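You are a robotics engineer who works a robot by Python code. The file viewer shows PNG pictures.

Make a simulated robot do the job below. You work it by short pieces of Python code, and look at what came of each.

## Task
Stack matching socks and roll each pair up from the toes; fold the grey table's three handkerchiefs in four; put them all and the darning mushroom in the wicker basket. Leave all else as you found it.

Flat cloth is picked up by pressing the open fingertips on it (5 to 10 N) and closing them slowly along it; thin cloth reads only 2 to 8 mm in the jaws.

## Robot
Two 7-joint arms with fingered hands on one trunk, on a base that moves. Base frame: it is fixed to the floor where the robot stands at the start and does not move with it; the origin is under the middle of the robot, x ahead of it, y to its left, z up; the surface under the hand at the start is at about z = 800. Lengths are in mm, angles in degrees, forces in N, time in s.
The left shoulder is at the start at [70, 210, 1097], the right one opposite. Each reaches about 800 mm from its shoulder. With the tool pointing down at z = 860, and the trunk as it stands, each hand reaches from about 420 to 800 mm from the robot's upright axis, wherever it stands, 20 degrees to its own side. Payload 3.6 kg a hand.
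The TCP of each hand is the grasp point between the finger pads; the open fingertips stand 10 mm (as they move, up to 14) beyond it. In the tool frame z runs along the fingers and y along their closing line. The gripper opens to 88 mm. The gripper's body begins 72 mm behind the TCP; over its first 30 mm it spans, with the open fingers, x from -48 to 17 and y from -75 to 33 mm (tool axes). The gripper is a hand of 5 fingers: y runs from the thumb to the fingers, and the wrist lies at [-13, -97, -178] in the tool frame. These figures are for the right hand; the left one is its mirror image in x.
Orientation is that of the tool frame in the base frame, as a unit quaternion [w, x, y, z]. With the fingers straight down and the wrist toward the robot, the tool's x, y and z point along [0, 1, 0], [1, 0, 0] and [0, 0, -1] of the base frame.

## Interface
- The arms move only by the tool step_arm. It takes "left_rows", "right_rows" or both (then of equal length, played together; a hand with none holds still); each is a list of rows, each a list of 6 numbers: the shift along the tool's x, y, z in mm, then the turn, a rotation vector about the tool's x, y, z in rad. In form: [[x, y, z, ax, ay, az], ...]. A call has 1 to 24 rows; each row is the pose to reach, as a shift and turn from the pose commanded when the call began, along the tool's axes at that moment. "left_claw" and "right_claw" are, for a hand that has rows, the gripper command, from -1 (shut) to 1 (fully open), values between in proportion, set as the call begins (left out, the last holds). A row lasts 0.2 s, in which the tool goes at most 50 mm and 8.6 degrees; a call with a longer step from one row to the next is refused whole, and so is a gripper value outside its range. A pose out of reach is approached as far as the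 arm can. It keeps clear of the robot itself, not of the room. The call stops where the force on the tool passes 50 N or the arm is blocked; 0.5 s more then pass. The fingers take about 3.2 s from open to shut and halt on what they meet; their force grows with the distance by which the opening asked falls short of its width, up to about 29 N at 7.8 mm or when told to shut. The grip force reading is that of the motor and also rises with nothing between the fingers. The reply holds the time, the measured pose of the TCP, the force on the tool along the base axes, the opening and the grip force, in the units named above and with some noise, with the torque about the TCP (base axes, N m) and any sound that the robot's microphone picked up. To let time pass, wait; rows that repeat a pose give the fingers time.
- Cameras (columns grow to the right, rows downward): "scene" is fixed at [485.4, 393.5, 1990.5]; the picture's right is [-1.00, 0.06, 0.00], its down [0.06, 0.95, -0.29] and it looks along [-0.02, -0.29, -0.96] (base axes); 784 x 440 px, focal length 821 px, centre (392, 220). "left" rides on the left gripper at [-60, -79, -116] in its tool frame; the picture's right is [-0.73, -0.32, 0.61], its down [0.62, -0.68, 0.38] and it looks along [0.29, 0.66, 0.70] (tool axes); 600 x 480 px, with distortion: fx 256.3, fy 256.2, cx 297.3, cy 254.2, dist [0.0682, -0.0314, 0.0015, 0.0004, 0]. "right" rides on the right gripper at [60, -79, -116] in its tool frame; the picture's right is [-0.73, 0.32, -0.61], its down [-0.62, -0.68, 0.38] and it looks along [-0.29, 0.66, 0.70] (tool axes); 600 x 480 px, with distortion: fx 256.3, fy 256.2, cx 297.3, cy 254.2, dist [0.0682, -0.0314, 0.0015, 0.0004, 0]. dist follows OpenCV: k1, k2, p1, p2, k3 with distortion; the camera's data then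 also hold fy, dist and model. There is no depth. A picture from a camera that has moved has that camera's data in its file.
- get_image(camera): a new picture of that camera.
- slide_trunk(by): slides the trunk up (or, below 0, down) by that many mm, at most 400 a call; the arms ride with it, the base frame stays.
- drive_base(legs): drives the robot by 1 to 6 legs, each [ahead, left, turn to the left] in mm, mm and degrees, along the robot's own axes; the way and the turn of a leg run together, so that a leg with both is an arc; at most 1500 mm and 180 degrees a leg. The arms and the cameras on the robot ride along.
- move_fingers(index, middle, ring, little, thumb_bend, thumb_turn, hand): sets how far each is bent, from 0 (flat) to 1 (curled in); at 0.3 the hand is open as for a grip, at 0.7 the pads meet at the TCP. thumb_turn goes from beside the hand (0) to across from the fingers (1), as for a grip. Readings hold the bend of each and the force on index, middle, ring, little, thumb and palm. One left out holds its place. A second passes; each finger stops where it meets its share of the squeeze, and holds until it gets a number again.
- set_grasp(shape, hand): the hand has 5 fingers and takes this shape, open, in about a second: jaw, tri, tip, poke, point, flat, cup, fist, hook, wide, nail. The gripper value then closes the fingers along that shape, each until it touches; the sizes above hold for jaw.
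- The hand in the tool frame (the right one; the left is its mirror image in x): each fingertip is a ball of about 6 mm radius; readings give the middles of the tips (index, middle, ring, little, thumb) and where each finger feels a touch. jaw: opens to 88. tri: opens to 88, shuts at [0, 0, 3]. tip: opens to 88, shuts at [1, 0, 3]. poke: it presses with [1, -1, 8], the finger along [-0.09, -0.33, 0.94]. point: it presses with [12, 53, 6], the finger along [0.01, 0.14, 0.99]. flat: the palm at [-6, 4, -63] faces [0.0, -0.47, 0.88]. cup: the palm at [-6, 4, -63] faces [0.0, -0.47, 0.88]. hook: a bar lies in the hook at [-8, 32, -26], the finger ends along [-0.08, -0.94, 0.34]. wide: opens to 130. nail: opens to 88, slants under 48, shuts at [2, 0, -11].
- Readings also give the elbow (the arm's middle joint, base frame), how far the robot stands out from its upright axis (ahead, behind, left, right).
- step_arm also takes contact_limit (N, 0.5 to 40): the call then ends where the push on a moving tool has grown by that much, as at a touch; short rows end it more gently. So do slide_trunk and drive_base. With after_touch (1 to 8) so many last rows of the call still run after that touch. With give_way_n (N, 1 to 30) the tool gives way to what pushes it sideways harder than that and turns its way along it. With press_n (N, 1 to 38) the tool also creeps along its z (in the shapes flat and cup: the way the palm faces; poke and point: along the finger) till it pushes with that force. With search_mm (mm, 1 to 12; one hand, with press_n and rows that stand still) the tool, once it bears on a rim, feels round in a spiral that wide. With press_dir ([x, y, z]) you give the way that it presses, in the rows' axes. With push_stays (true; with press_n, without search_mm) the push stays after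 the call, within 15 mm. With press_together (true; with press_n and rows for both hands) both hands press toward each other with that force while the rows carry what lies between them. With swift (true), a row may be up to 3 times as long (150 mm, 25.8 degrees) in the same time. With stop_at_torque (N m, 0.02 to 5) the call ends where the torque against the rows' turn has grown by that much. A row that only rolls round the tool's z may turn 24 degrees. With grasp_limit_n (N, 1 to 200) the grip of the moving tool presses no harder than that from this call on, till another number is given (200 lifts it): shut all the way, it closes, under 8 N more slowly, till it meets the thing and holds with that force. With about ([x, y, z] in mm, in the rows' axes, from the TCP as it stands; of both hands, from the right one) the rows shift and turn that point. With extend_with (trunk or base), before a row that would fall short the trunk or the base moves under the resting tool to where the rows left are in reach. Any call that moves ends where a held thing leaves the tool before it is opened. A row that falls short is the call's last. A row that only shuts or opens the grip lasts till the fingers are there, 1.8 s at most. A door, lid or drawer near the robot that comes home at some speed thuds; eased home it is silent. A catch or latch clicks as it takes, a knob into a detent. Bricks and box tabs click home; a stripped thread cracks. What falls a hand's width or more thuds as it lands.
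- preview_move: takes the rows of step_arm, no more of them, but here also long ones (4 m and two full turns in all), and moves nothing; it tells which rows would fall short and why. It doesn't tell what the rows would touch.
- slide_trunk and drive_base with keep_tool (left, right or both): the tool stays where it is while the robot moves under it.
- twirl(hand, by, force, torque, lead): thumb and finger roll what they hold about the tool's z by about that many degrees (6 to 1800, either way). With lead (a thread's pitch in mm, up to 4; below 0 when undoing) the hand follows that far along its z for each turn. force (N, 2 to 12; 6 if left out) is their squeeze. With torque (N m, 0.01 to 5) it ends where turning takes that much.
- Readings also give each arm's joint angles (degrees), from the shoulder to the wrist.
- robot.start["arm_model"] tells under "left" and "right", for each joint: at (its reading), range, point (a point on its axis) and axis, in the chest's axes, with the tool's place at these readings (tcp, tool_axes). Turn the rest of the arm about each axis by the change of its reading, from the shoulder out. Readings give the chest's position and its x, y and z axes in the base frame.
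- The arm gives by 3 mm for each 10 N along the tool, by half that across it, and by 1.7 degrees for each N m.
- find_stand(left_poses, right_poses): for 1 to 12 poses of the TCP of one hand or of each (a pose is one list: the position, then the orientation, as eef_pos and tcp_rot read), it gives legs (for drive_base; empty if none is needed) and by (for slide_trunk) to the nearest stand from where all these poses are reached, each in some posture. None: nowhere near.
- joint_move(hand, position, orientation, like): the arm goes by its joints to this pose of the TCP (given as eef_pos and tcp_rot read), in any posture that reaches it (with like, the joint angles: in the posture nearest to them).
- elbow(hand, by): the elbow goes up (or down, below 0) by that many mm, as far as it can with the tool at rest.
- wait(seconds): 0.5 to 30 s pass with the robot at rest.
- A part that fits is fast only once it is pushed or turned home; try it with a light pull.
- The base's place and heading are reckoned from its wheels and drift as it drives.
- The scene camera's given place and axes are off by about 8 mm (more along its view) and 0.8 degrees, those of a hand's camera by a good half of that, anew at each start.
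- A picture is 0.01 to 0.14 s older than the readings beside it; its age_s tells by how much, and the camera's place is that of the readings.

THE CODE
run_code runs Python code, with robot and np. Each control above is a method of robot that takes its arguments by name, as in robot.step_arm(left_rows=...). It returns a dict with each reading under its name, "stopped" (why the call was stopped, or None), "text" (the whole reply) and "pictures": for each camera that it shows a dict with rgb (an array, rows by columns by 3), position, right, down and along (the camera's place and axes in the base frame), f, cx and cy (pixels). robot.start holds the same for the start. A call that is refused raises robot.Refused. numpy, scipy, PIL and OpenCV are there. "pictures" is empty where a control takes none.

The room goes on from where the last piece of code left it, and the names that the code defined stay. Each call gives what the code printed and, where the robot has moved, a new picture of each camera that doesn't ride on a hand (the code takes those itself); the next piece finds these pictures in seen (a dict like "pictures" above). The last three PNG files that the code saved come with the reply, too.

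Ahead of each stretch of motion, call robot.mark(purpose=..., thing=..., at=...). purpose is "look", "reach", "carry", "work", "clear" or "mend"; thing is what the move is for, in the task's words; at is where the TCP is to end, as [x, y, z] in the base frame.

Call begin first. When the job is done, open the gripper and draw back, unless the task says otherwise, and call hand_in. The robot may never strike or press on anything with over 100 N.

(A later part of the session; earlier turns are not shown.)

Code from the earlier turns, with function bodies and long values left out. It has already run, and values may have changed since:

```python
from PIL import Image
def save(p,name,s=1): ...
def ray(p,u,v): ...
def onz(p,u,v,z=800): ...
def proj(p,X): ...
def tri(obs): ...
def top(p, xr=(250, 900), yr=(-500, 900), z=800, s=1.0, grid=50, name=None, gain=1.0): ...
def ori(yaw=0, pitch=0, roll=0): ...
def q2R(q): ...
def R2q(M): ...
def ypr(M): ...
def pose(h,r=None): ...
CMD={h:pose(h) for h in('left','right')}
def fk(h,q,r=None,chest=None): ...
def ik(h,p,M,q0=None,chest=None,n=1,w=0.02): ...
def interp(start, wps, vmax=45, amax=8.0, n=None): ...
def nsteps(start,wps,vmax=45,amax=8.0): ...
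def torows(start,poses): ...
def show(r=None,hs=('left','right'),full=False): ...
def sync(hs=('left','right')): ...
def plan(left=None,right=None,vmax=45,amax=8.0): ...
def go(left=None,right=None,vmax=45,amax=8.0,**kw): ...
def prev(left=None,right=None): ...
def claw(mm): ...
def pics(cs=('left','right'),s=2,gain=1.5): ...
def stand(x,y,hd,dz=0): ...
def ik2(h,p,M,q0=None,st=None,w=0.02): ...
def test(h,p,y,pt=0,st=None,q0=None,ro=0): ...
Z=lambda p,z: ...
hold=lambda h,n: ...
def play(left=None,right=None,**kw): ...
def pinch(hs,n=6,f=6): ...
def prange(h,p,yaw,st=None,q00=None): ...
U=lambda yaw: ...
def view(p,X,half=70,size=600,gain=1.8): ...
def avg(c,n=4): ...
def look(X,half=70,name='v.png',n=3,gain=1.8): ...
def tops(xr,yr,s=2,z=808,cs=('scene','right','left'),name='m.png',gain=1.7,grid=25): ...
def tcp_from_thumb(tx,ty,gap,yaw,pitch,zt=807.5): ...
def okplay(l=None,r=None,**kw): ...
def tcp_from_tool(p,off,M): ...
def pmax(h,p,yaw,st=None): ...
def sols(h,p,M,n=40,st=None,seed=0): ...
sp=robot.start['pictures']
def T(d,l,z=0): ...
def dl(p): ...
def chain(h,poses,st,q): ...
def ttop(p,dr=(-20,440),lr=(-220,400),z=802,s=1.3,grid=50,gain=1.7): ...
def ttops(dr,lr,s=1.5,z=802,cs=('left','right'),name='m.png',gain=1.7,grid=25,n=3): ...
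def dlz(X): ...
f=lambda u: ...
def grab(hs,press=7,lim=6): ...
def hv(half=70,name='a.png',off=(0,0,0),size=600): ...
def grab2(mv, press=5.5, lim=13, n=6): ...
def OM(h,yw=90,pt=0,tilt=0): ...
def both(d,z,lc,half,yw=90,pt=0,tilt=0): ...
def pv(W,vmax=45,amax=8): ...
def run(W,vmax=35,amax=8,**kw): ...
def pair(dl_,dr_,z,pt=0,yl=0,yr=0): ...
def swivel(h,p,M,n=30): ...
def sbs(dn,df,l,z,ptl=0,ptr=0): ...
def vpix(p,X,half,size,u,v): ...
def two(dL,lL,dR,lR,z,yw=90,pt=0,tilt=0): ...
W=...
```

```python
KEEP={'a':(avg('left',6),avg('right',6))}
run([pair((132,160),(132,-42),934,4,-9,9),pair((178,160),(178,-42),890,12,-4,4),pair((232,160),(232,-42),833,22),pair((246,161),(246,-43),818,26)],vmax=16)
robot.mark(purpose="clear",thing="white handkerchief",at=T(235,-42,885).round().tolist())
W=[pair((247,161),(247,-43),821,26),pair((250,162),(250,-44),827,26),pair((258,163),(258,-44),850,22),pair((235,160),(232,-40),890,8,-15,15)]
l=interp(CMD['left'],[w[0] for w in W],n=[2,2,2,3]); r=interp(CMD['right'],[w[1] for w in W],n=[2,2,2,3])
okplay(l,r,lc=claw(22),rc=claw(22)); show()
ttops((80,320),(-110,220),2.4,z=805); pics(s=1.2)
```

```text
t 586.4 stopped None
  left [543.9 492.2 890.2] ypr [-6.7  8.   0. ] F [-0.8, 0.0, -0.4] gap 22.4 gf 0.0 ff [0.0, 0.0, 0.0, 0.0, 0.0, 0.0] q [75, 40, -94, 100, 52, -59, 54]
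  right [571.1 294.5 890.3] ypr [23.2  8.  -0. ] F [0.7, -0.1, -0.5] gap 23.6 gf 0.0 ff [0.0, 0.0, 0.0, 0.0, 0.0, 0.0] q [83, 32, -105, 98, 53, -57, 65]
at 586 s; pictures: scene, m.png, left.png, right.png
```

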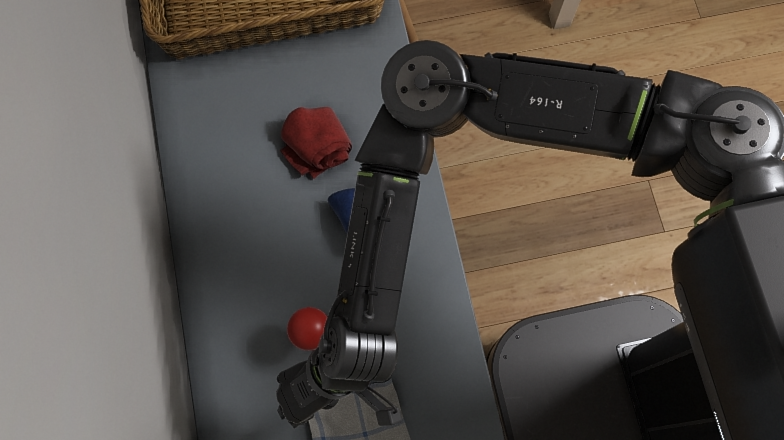

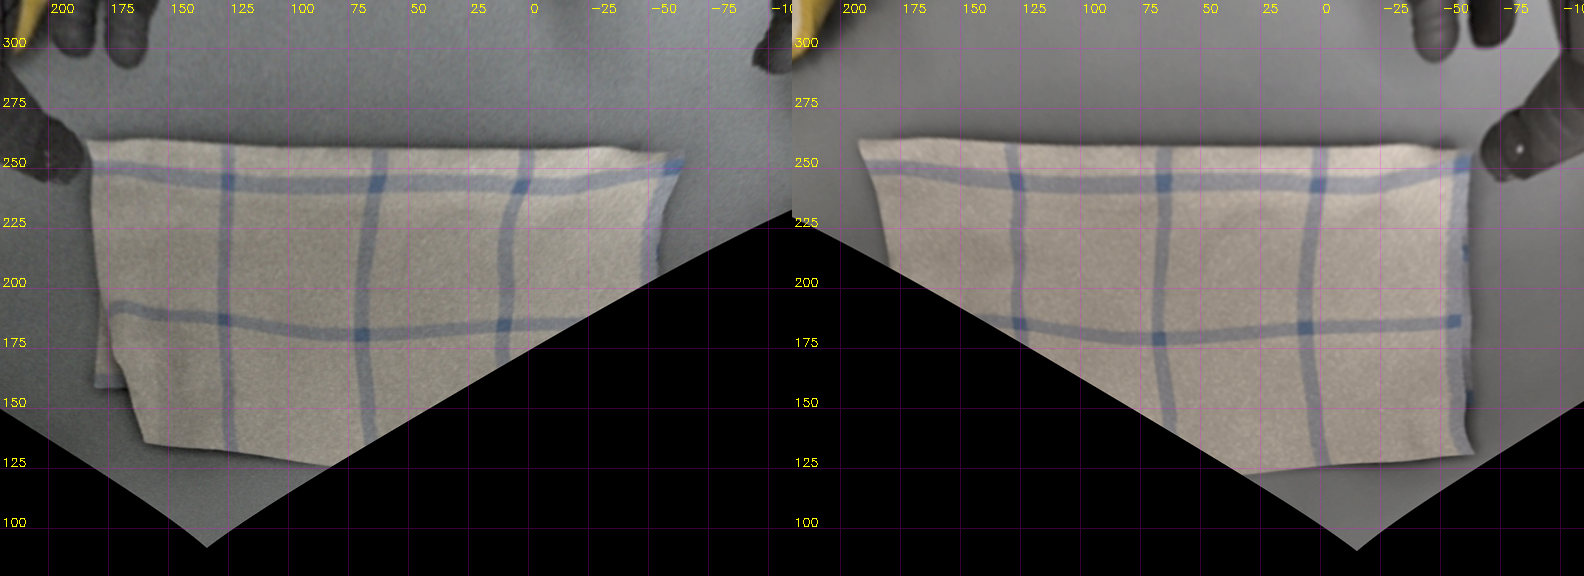

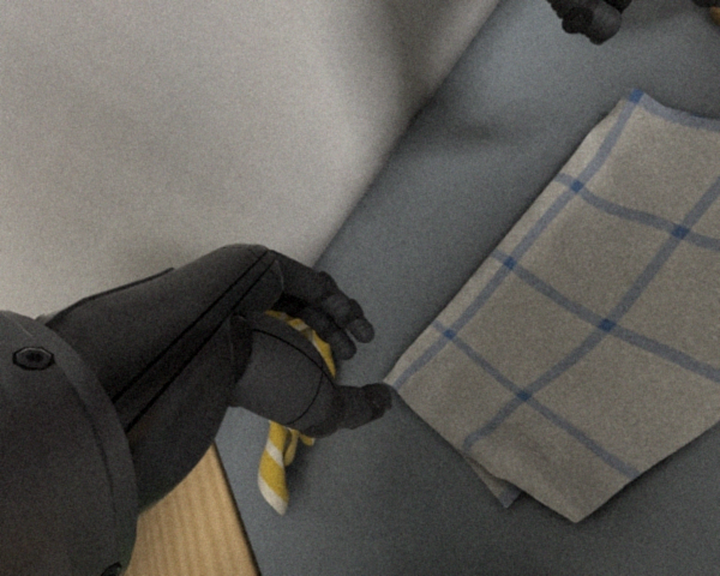

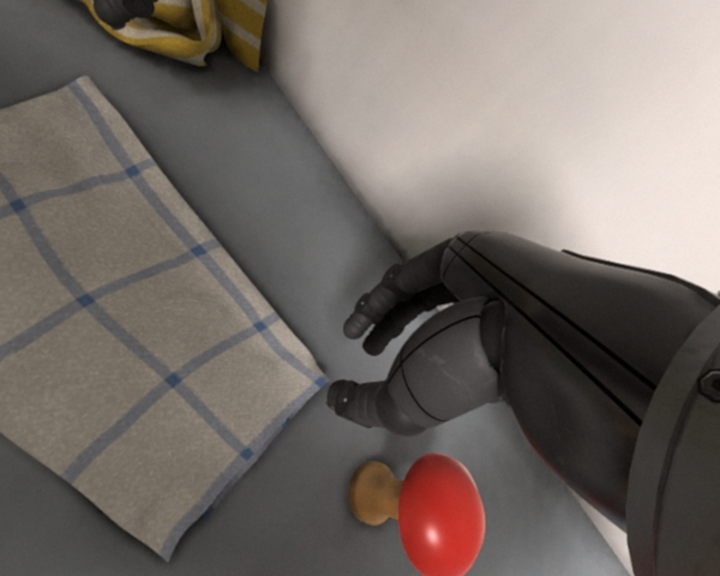

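```python
def sbs(dn,df,l,z,ptl=0,ptr=0,tn=-5,tf=5):
    return (T(df,l,z),OM('left',90,ptl,tf)),(T(dn,l,z),OM('right',90,ptr,tn))
W=[((T(248,130,890),OM('left',65,0,3)),(T(175,-10,890),OM('right',62,0,-3))),((T(247,75,868),OM('left',90,0,5)),(T(170,50,868),OM('right',90,0,-5))),sbs(172,246,62,845)]
print(pv(W),pv(W+[sbs(172,245,62,811)]))
robot.mark(purpose="reach",thing="white handkerchief",at=T(172,62,811).round().tolist())
run(W,vmax=25,lc=claw(54),rc=claw(54)); show()
ttops((80,320),(-110,220),2.4,z=804); pics(s=1.2)
```

```text
['every row is in reach'] ['every row is in reach']
t 590.3 stopped None
  left [569.3 398.2 844.8] ypr [-81.3  -0.1  -5. ] F [-0.6, 0.6, -0.2] gap 54.0 gf 0.1 ff [0.0, 0.1, 0.1, 0.1, 0.1, 0.0] q [66, 19, -84, 57, 108, -59, -63]
  right [496.  386.2 844.4] ypr [98.5  0.1 -5. ] F [0.0, -0.3, 0.2] gap 52.8 gf 0.1 ff [0.0, 0.1, 0.1, 0.1, 0.0, 0.0] q [81, 22, -114, 88, 100, -28, -35]
at 590 s; pictures: scene, m.png, left.png, right.png
```

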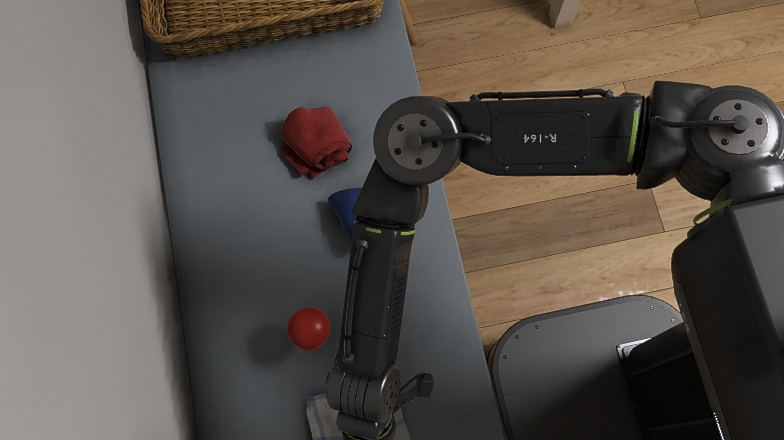

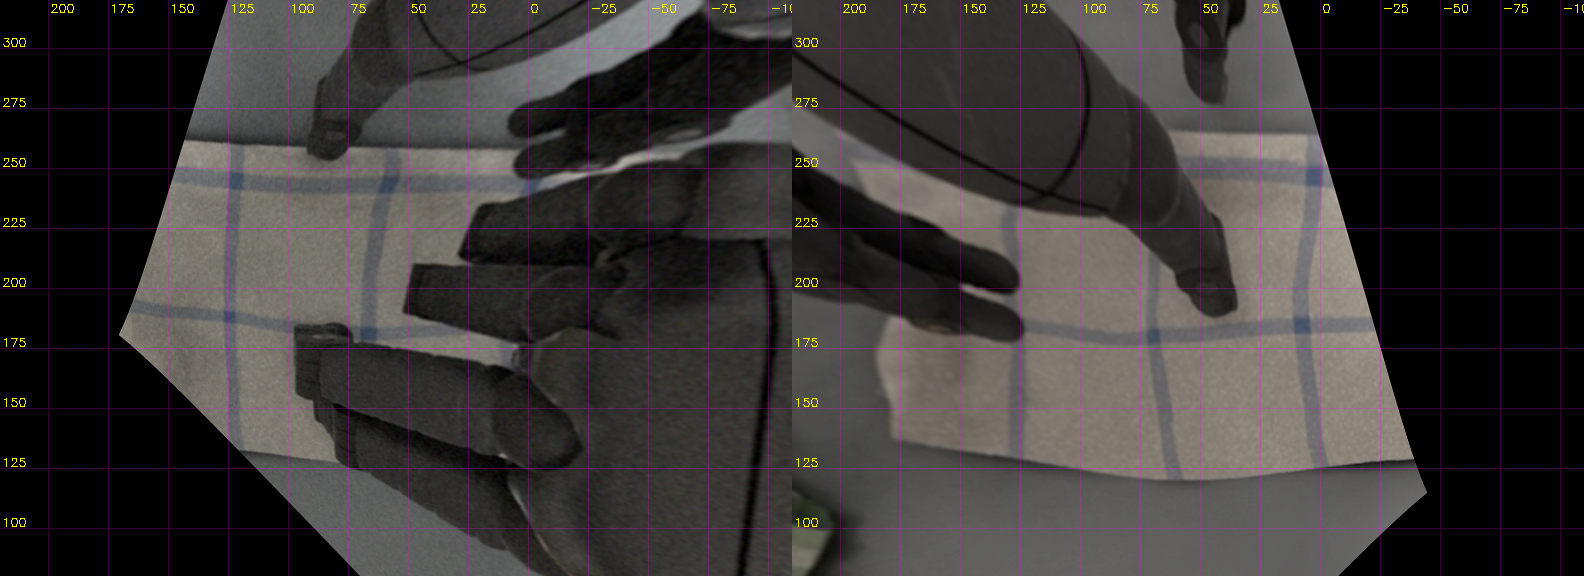

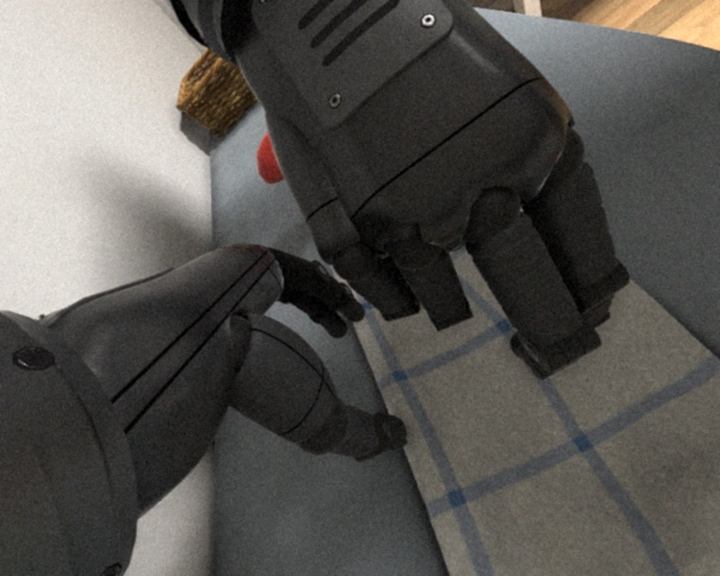

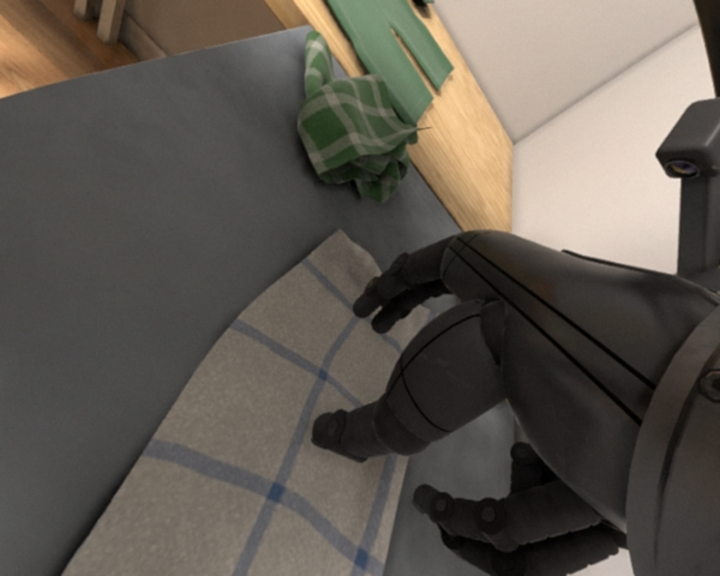

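```python
robot.mark(purpose="work",thing="white handkerchief",at=T(172,62,811).round().tolist())
run([sbs(172,245,62,825,tn=-4,tf=4),sbs(172,245,62,812,tn=-4,tf=4)],vmax=14)
grab2({'left':(0,0,0),'right':(0,0,0)},press=7,lim=13,n=6); show(full=True)
run([sbs(173,244,62,830,tn=-4,tf=4),sbs(173,244,62,858,tn=-4,tf=4)],vmax=12,grasp_limit_n=10); show(full=True)
hv(80,off=(0,0,-30)); pics(s=1.2)
```

```text
[('left', 810.0, 8.0), ('right', 810.5, 7.1)]
t 597.5 stopped None
  left [567.5 396.9 810.3] ypr [-81.6   0.2  -4. ] F [-1.5, 0.2, 6.9] gap 0.0 gf 12.9 ff [0.1, 0.0, 0.1, 0.0, 0.1, 0.0] q [64, 16, -86, 52, 109, -57, -68]
    tips [[-7.9, 1.5, 3.6], [10.5, 2.3, 3.2], [20.8, -4.5, -55.0], [31.1, -5.3, -59.5], [0.5, -10.0, 3.1]] bend [0.7, 0.71, 1.0, 1.0, 0.68, 1.0] elbow [323.0, 605.0, 1085.0]
  right [495.5 386.6 811.2] ypr [98.6 -0.1 -4.1] F [0.8, 1.0, 7.3] gap 0.0 gf 13.2 ff [0.0, 0.0, 0.1, 0.0, 0.0, 0.1] q [76, 21, -113, 83, 103, -27, -42]
    tips [[7.2, -0.5, 3.0], [-6.8, 1.0, 3.7], [-20.7, -4.8, -54.6], [-31.1, -4.2, -60.5], [-1.3, -10.9, 3.3]] bend [0.71, 0.71, 1.0, 1.0, 0.67, 1.0] elbow [419.0, 52.0, 1135.0]
t 599.3 stopped None
  left [567.7 397.5 859.3] ypr [-81.7  -0.2  -4.1] F [-0.9, 0.0, -0.6] gap 0.0 gf 9.6 ff [0.1, 0.0, 0.1, 0.0, 0.0, 0.0] q [68, 21, -85, 62, 108, -59, -60]
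    tips [[-6.9, 3.2, 4.1], [6.5, 2.2, 1.9], [21.5, -2.7, -54.7], [31.1, -5.3, -59.5], [-0.9, -8.5, 3.4]] bend [0.69, 0.71, 1.0, 1.0, 0.7, 1.0] elbow [323.0, 629.0, 1106.0]
  right [497.7 386.6 858.3] ypr [98.6 -0.1 -3.9] F [0.1, 0.0, -0.7] gap 0.0 gf 10.4 ff [0.0, 0.0, 0.0, 0.1, 0.0, 0.1] q [82, 23, -112, 89, 102, -30, -36]
    tips [[7.2, -0.5, 3.0], [-5.7, 0.0, 4.0], [-20.7, -4.8, -54.6], [-31.1, -4.2, -60.5], [-0.3, -10.1, 2.3]] bend [0.71, 0.71, 1.0, 1.0, 0.69, 1.0] elbow [423.0, 40.0, 1164.0]
at 600 s; pictures: scene, a.png, left.png, right.png
```

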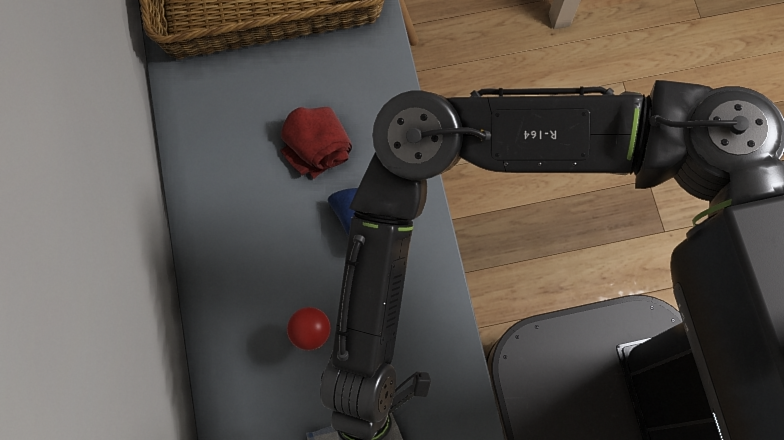

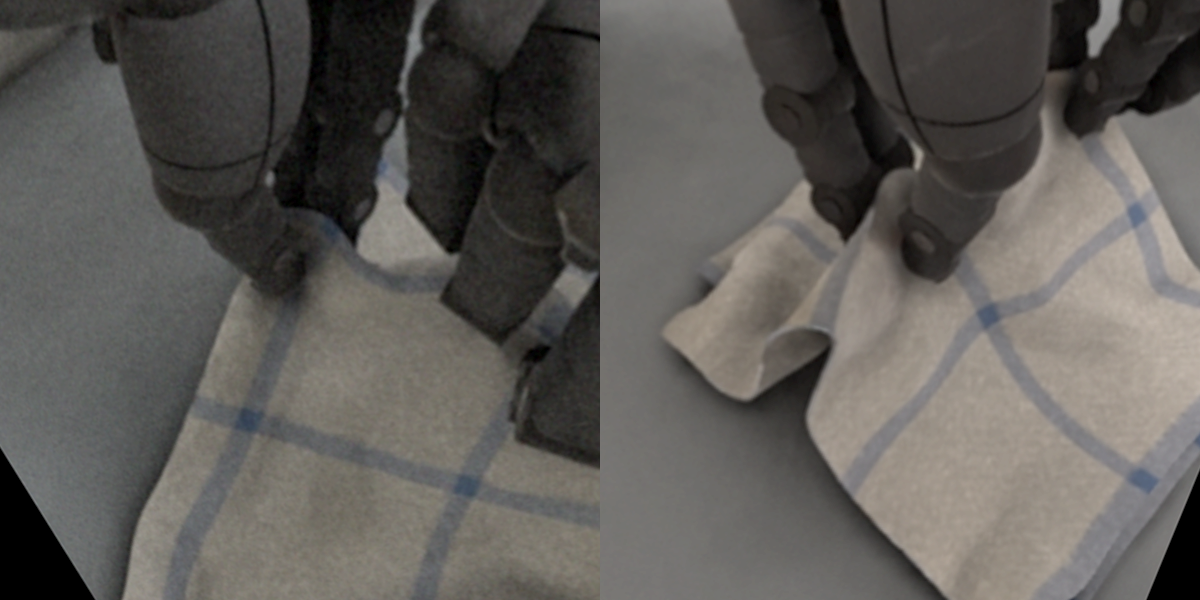

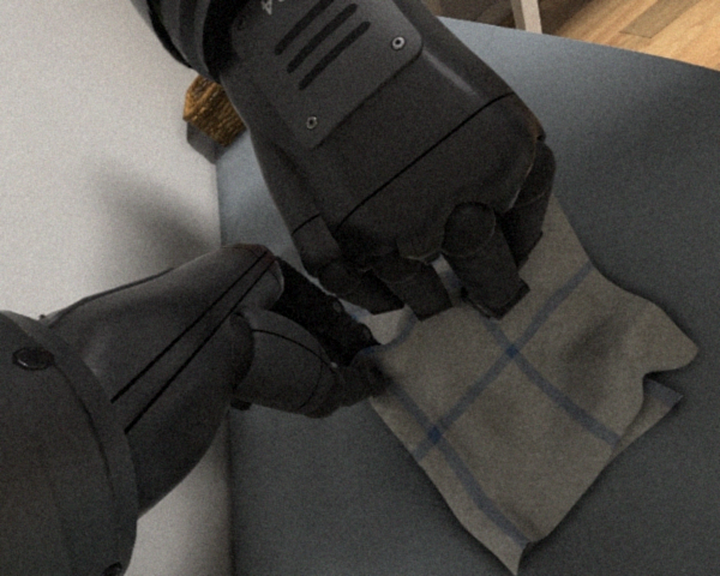

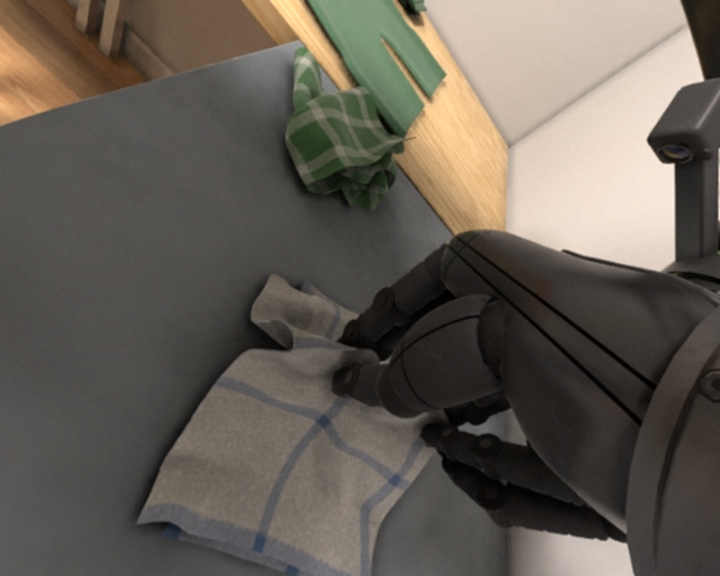

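```python
robot.mark(purpose="work",thing="white handkerchief",at=T(160,45,935).round().tolist())
run([sbs(170,241,58,895,tn=-4,tf=4),sbs(160,231,45,935,tn=-4,tf=4)],vmax=20); show()
hv(95,off=(0,0,-55),size=750)
```

```text
t 601.0 stopped None
  left [556.7 377.4 935.3] ypr [-81.7  -0.2  -4.1] F [-0.2, -0.6, -0.9] gap 0.0 gf 10.3 ff [0.0, 0.0, 0.0, 0.0, 0.1, 0.0] q [76, 24, -86, 74, 108, -60, -48]
  right [486.8 367.3 935. ] ypr [98.1 -0.1 -3.9] F [0.4, -0.1, -0.7] gap 0.0 gf 9.8 ff [0.0, 0.1, 0.1, 0.0, 0.0, 0.0] q [92, 30, -111, 101, 102, -34, -29]
at 602 s; pictures: scene, a.png
```

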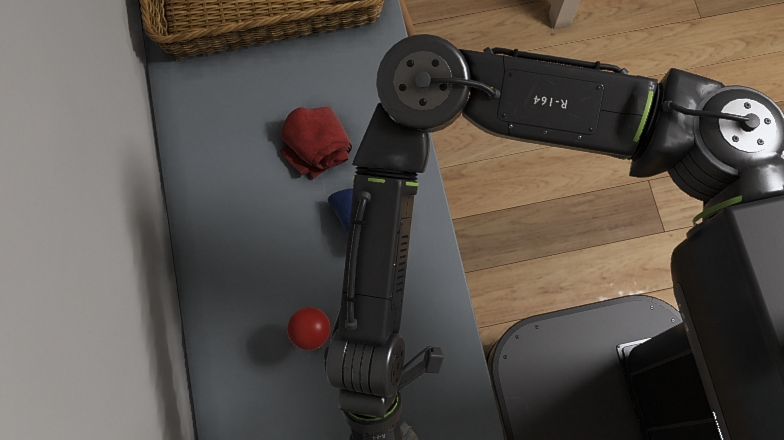

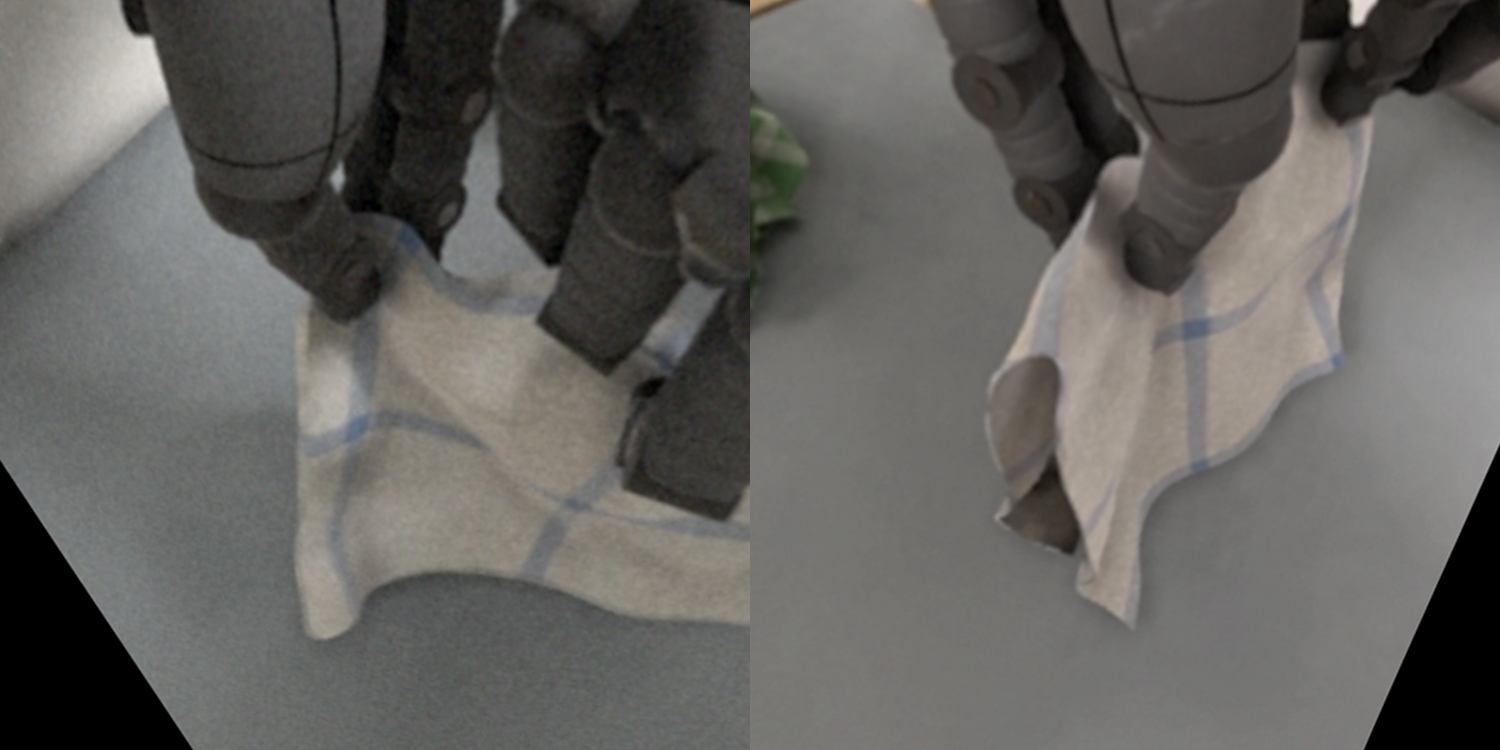

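```python
robot.mark(purpose="work",thing="white handkerchief",at=T(62,-198,820).round().tolist())
k=dict(tn=-4,tf=4)
W=[sbs(90,161,-10,938,**k),sbs(62,133,-68,932,**k),sbs(62,133,-92,912,3,-3,**k),sbs(62,133,-140,870,12,-12,**k),sbs(62,133,-185,830,22,-22,**k),sbs(62,133,-198,820,26,-26,**k)]
print(pv(W))
run(W,vmax=20); show()
Image.fromarray(np.hstack([view(avg('left',3),T(85,-150,810),90,600,gain=2.4),view(avg('scene',3),T(85,-150,810),110,600,gain=2.4)])).save('a.png')
```

```text
['left hand would fall short: row 9, 10 (row 9: joint 2 at its end (1 is at the shoulder); short by 16.0 mm and 3.0 degrees; no clear posture reaches the last pose from her']
Traceback (most recent call last):
  File "code163", line 5, in <module>
    run(W,vmax=20); show()
    ~~~^^^^^^^^^^^
  File "code129", line 2, in run
    l,r=plan([w[0] for w in W],[w[1] for w in W],vmax,amax); return okplay(l,r,**kw)
                                                                    ~~~~~~^^^^^^^^^^
  File "code35", line 9, in okplay
    if 'every row is in reach' not in t: raise RuntimeError(t)
                                         ^^^^^^^^^^^^^^^^^^^^^
RuntimeError: left hand would fall short: row 19, 20 (row 19: joint 2 at its end (1 is at the shoulder); short by 16.0 mm and 3.0 degrees; no clear posture reaches the last pose from here; it does with the base 141.0 mm ahead and -141.0 to the left; with extend_with the robot looks for a place from which the rows are in reach)
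left fingertips at the last pose, as now bent (base frame): [[489.0, 122.0, 814.0], [503.0, 125.0, 814.0], [523.0, 107.0, 867.0], [534.0, 108.0, 872.0], [494.0, 134.0, 820.0]]
right fingertips at the last pose, as now bent (base frame): [[417.0, 114.0, 817.0], [430.0, 117.0, 818.0], [446.0, 89.0, 869.0], [456.0, 88.0, 875.0], [426.0, 106.0, 813.0]]
at 602 s; pictures: scene
```

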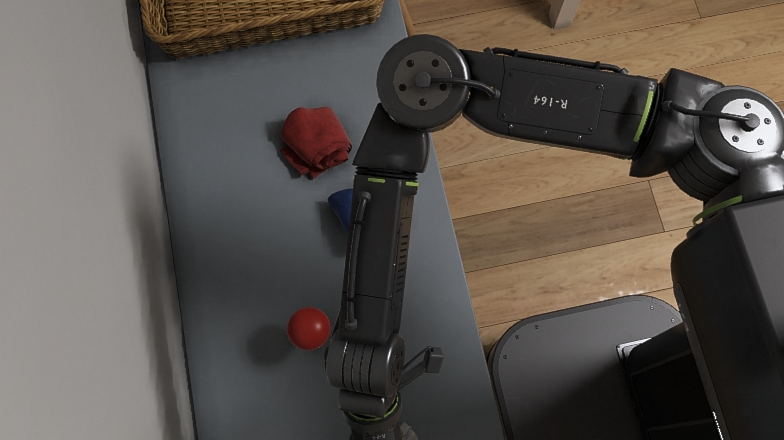

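```python
for pl in(14,10,6,0):
    W=[sbs(90,161,-10,938,**k),sbs(62,133,-68,932,**k),sbs(62,133,-92,912,pl*.1,-3,**k),sbs(62,133,-140,870,pl*.5,-12,**k),sbs(62,133,-185,830,pl*.9,-22,**k),sbs(62,133,-196,820,pl,-26,**k)]
    t=pv(W+[sbs(62,133,-206,835,pl,-26,**k)]); print(pl,t)
    if 'every' in t[0]: break
run(W,vmax=20); show()
Image.fromarray(np.hstack([view(avg('left',3),T(85,-150,810),90,600,gain=2.4),view(avg('scene',3),T(85,-150,810),110,600,gain=2.4)])).save('a.png')
```

```text
14 ["left hand would fall short: row 10, 11 (row 10: the arm would meet the robot's body; short by 10.0 mm and 1.0 degrees; no clear posture reaches the last pose from here; i"]
10 ["left hand would fall short: row 11 (row 11: the arm would meet the robot's body; short by 17.0 mm and 0.0 degrees; no clear posture reaches the last pose from here; it do"]
6 ['every row is in reach']
t 606.4 stopped None
  left [495.8 125.6 818.1] ypr [-81.9   6.1  -3.8] F [0.0, -0.4, 1.0] gap 0.0 gf 10.2 ff [0.1, 0.0, 0.0, 0.1, 0.0, 0.1] q [64, -18, -94, 44, 89, -50, -34]
  right [424.5 114.9 820.9] ypr [100.1 -25.9  -4.4] F [-0.4, -0.9, -0.9] gap 0.0 gf 10.1 ff [0.0, 0.1, 0.0, 0.1, 0.0, 0.1] q [53, 70, -97, 95, 159, -47, -125]
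at 606 s; pictures: scene, a.png
```

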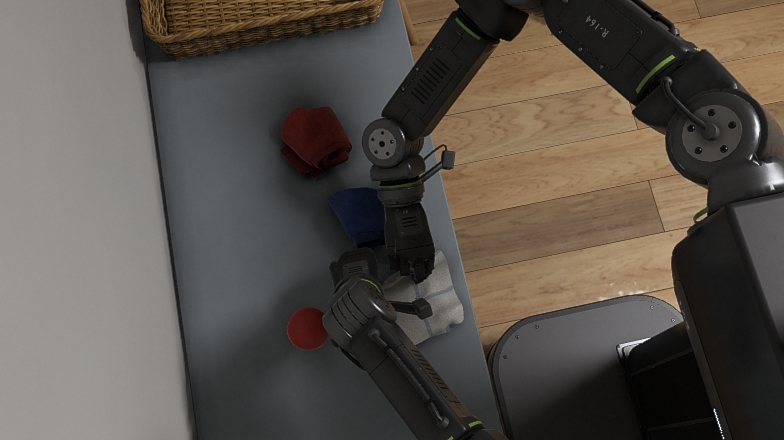

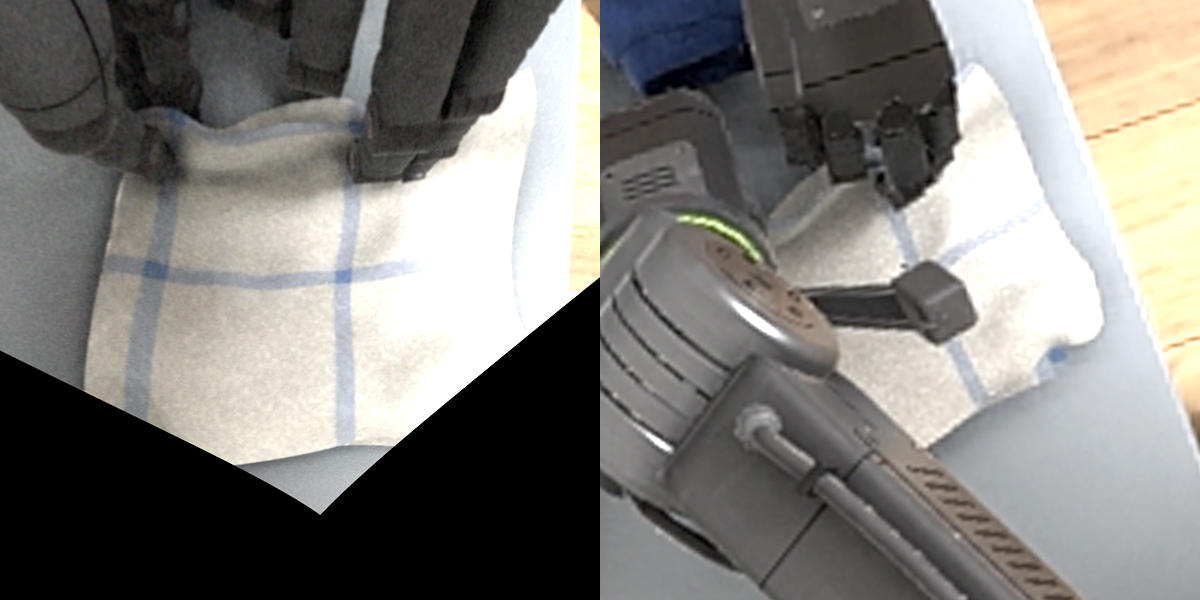

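```python
robot.mark(purpose="clear",thing="white handkerchief",at=T(62,-205,890).round().tolist())
W=[sbs(62,133,-197,822,6,-26,**k),sbs(62,133,-199,828,6,-26,**k),
   ((T(134,-198,856),OM('left',90,4,4)),(T(60,-212,852),OM('right',90,-24,-4))),
   ((T(135,-120,905),OM('left',85,-10,0)),(T(58,-205,900),OM('right',80,-12,-4)))]
l=interp(CMD['left'],[w[0] for w in W],n=[2,3,3,4]); r=interp(CMD['right'],[w[1] for w in W],n=[2,3,3,4])
okplay(l,r,lc=claw(26),rc=claw(26)); show()
ttops((-10,220),(-280,-40),2.4,z=805,cs=('left','right','scene'),gain=2.0); pics(s=1.2)
```

```text
t 610.2 stopped None
  left [486.3 201.5 905. ] ypr [-76.6  -9.8   0. ] F [0.3, 0.6, -1.0] gap 27.0 gf 0.2 ff [0.0, 0.0, 0.0, 0.0, 0.0, 0.0] q [69, 12, -91, 89, 78, -38, -12]
  right [422.4 106.3 899.7] ypr [ 89.4 -12.5  -3.9] F [-0.6, -0.3, -0.5] gap 23.9 gf 0.1 ff [0.0, 0.0, 0.0, 0.0, 0.1, 0.0] q [56, 84, -87, 119, 125, -36, -80]
at 610 s; pictures: scene, m.png, left.png, right.png
```

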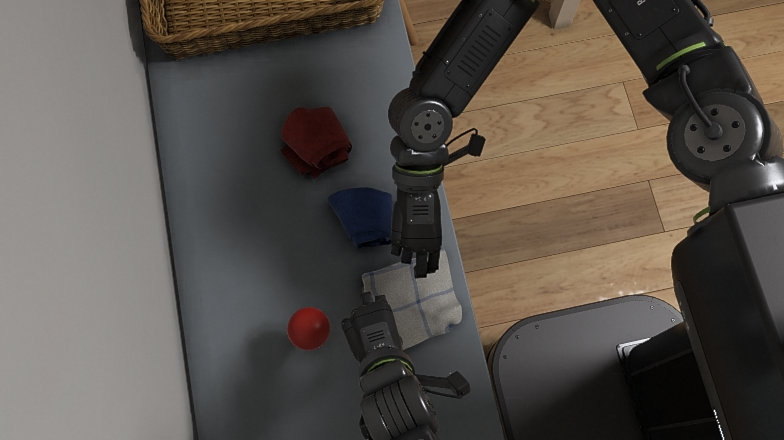

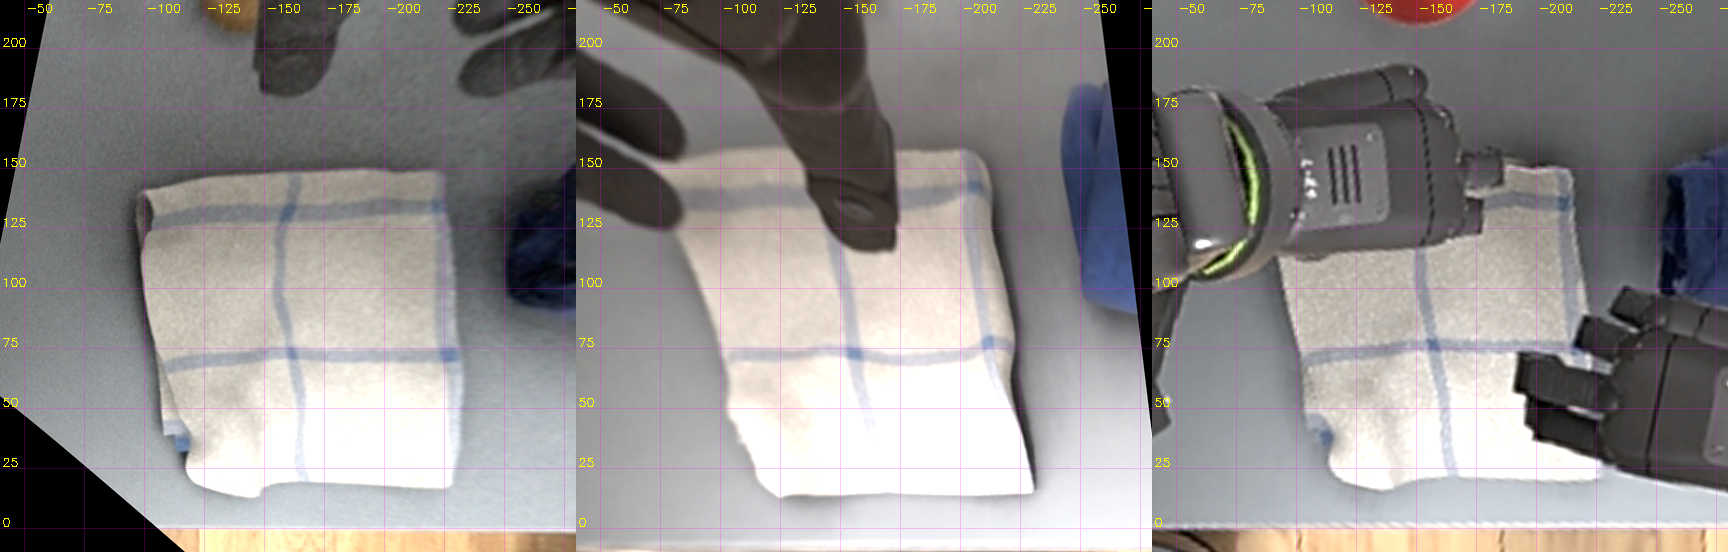

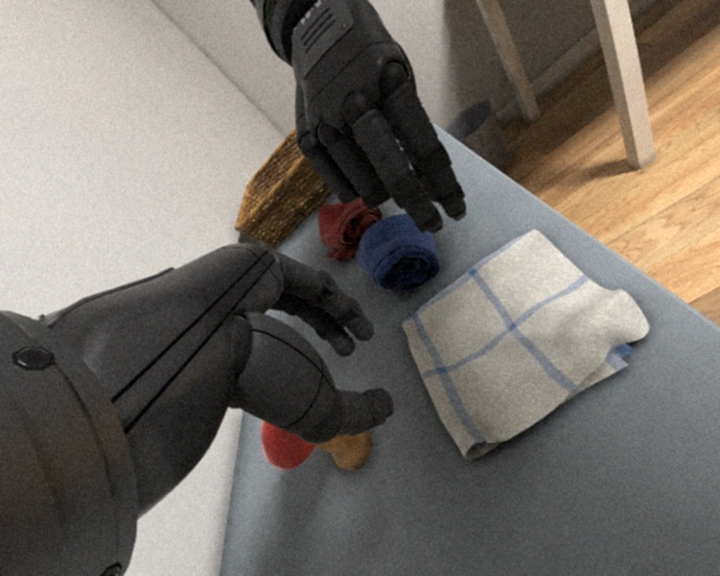

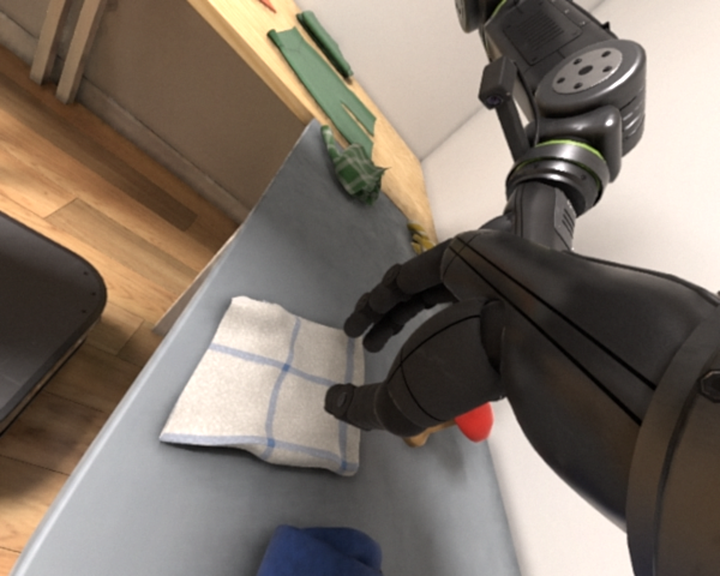

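```python
La,Ra=KEEP['a']
Image.fromarray(np.hstack([view(La,T(110,290,815),120,760,gain=3.0),view(Ra,T(345,260,820),110,760,gain=2.4)])).save('a.png')
Image.fromarray(np.hstack([ttop(La,(-20,240),(170,400),812,3,25,3.0),ttop(sp['left'],(-20,240),(170,400),812,3,25,2.0)])).save('m.png')
```

```text
at 610 s; pictures: a.png, m.png
```

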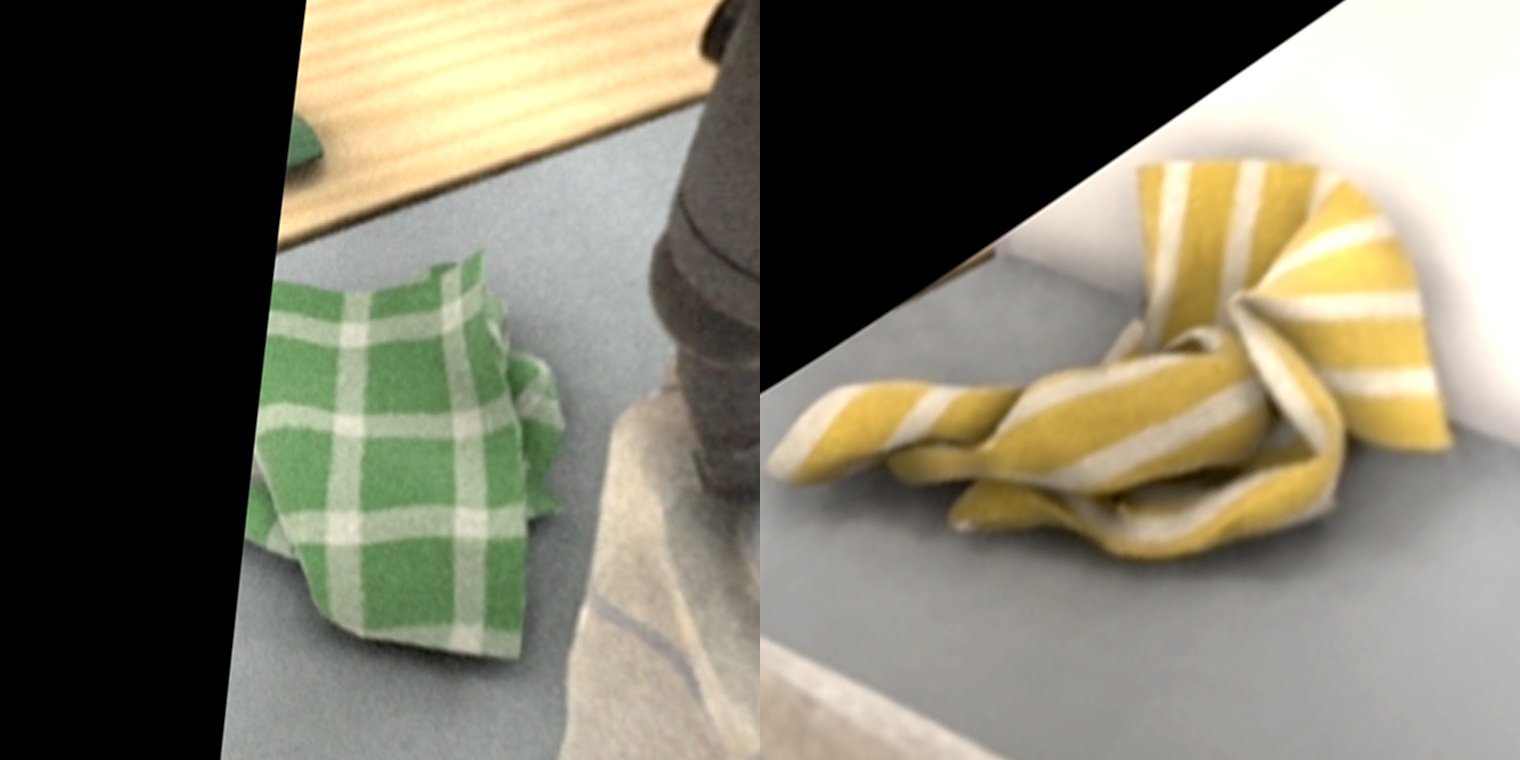

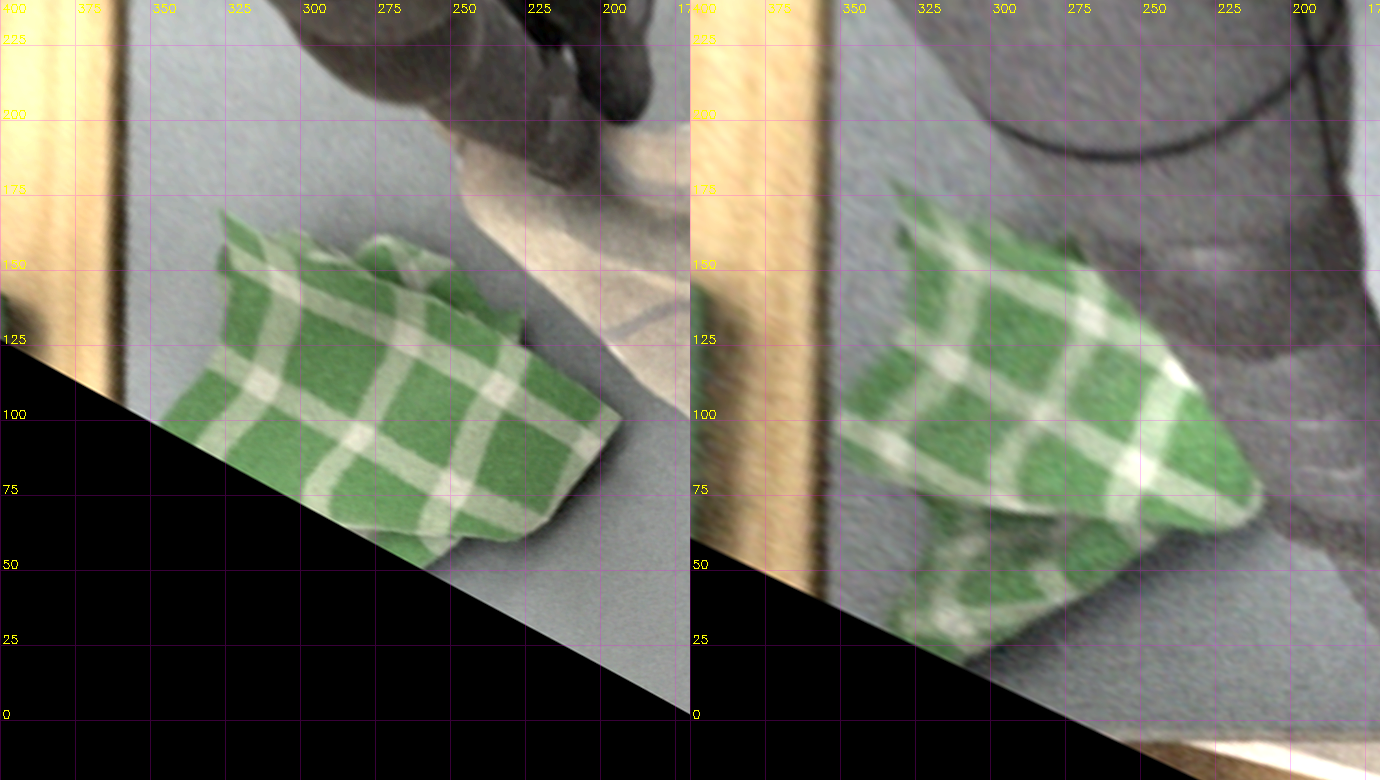

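```python
W=[((T(140,100,925),OM('left',75,-8)),(T(90,-110,915),OM('right',78,-10))),((T(165,325,900),OM('left',60,0)),(T(170,110,900),OM('right',85,-12)))]
print(pv(W))
robot.mark(purpose="reach",thing="green handkerchief",at=T(160,318,835).round().tolist())
run(W,vmax=42,lc=claw(40)); show()
L,R=avg('left',5),avg('right',5); KEEP['b']=(L,R)
X=T(130,290,820)
Image.fromarray(np.hstack([view(L,X,110,760,gain=3.0),view(R,X,110,760,gain=2.6)])).save('a.png')
Image.fromarray(ttop(L,(-20,240),(170,400),815,3,25,3.0)).save('m.png')
```

```text
['every row is in reach']
t 613.9 stopped None
  left [450.4 646.6 899. ] ypr [-51.7  -0.3  -0.1] F [0.1, 0.1, -0.2] gap 39.1 gf 0.1 ff [0.0, 0.0, 0.0, 0.0, 0.0, 0.0] q [66, 72, -86, 101, 105, -43, -45]
  right [487.2 434.4 899.7] ypr [ 93.4 -12.1  -0.1] F [0.2, -0.4, 0.0] gap 23.9 gf 0.0 ff [0.1, 0.1, 0.0, 0.0, 0.0, 0.0] q [70, 25, -92, 90, 94, -34, -31]
at 614 s; pictures: scene, a.png, m.png
```

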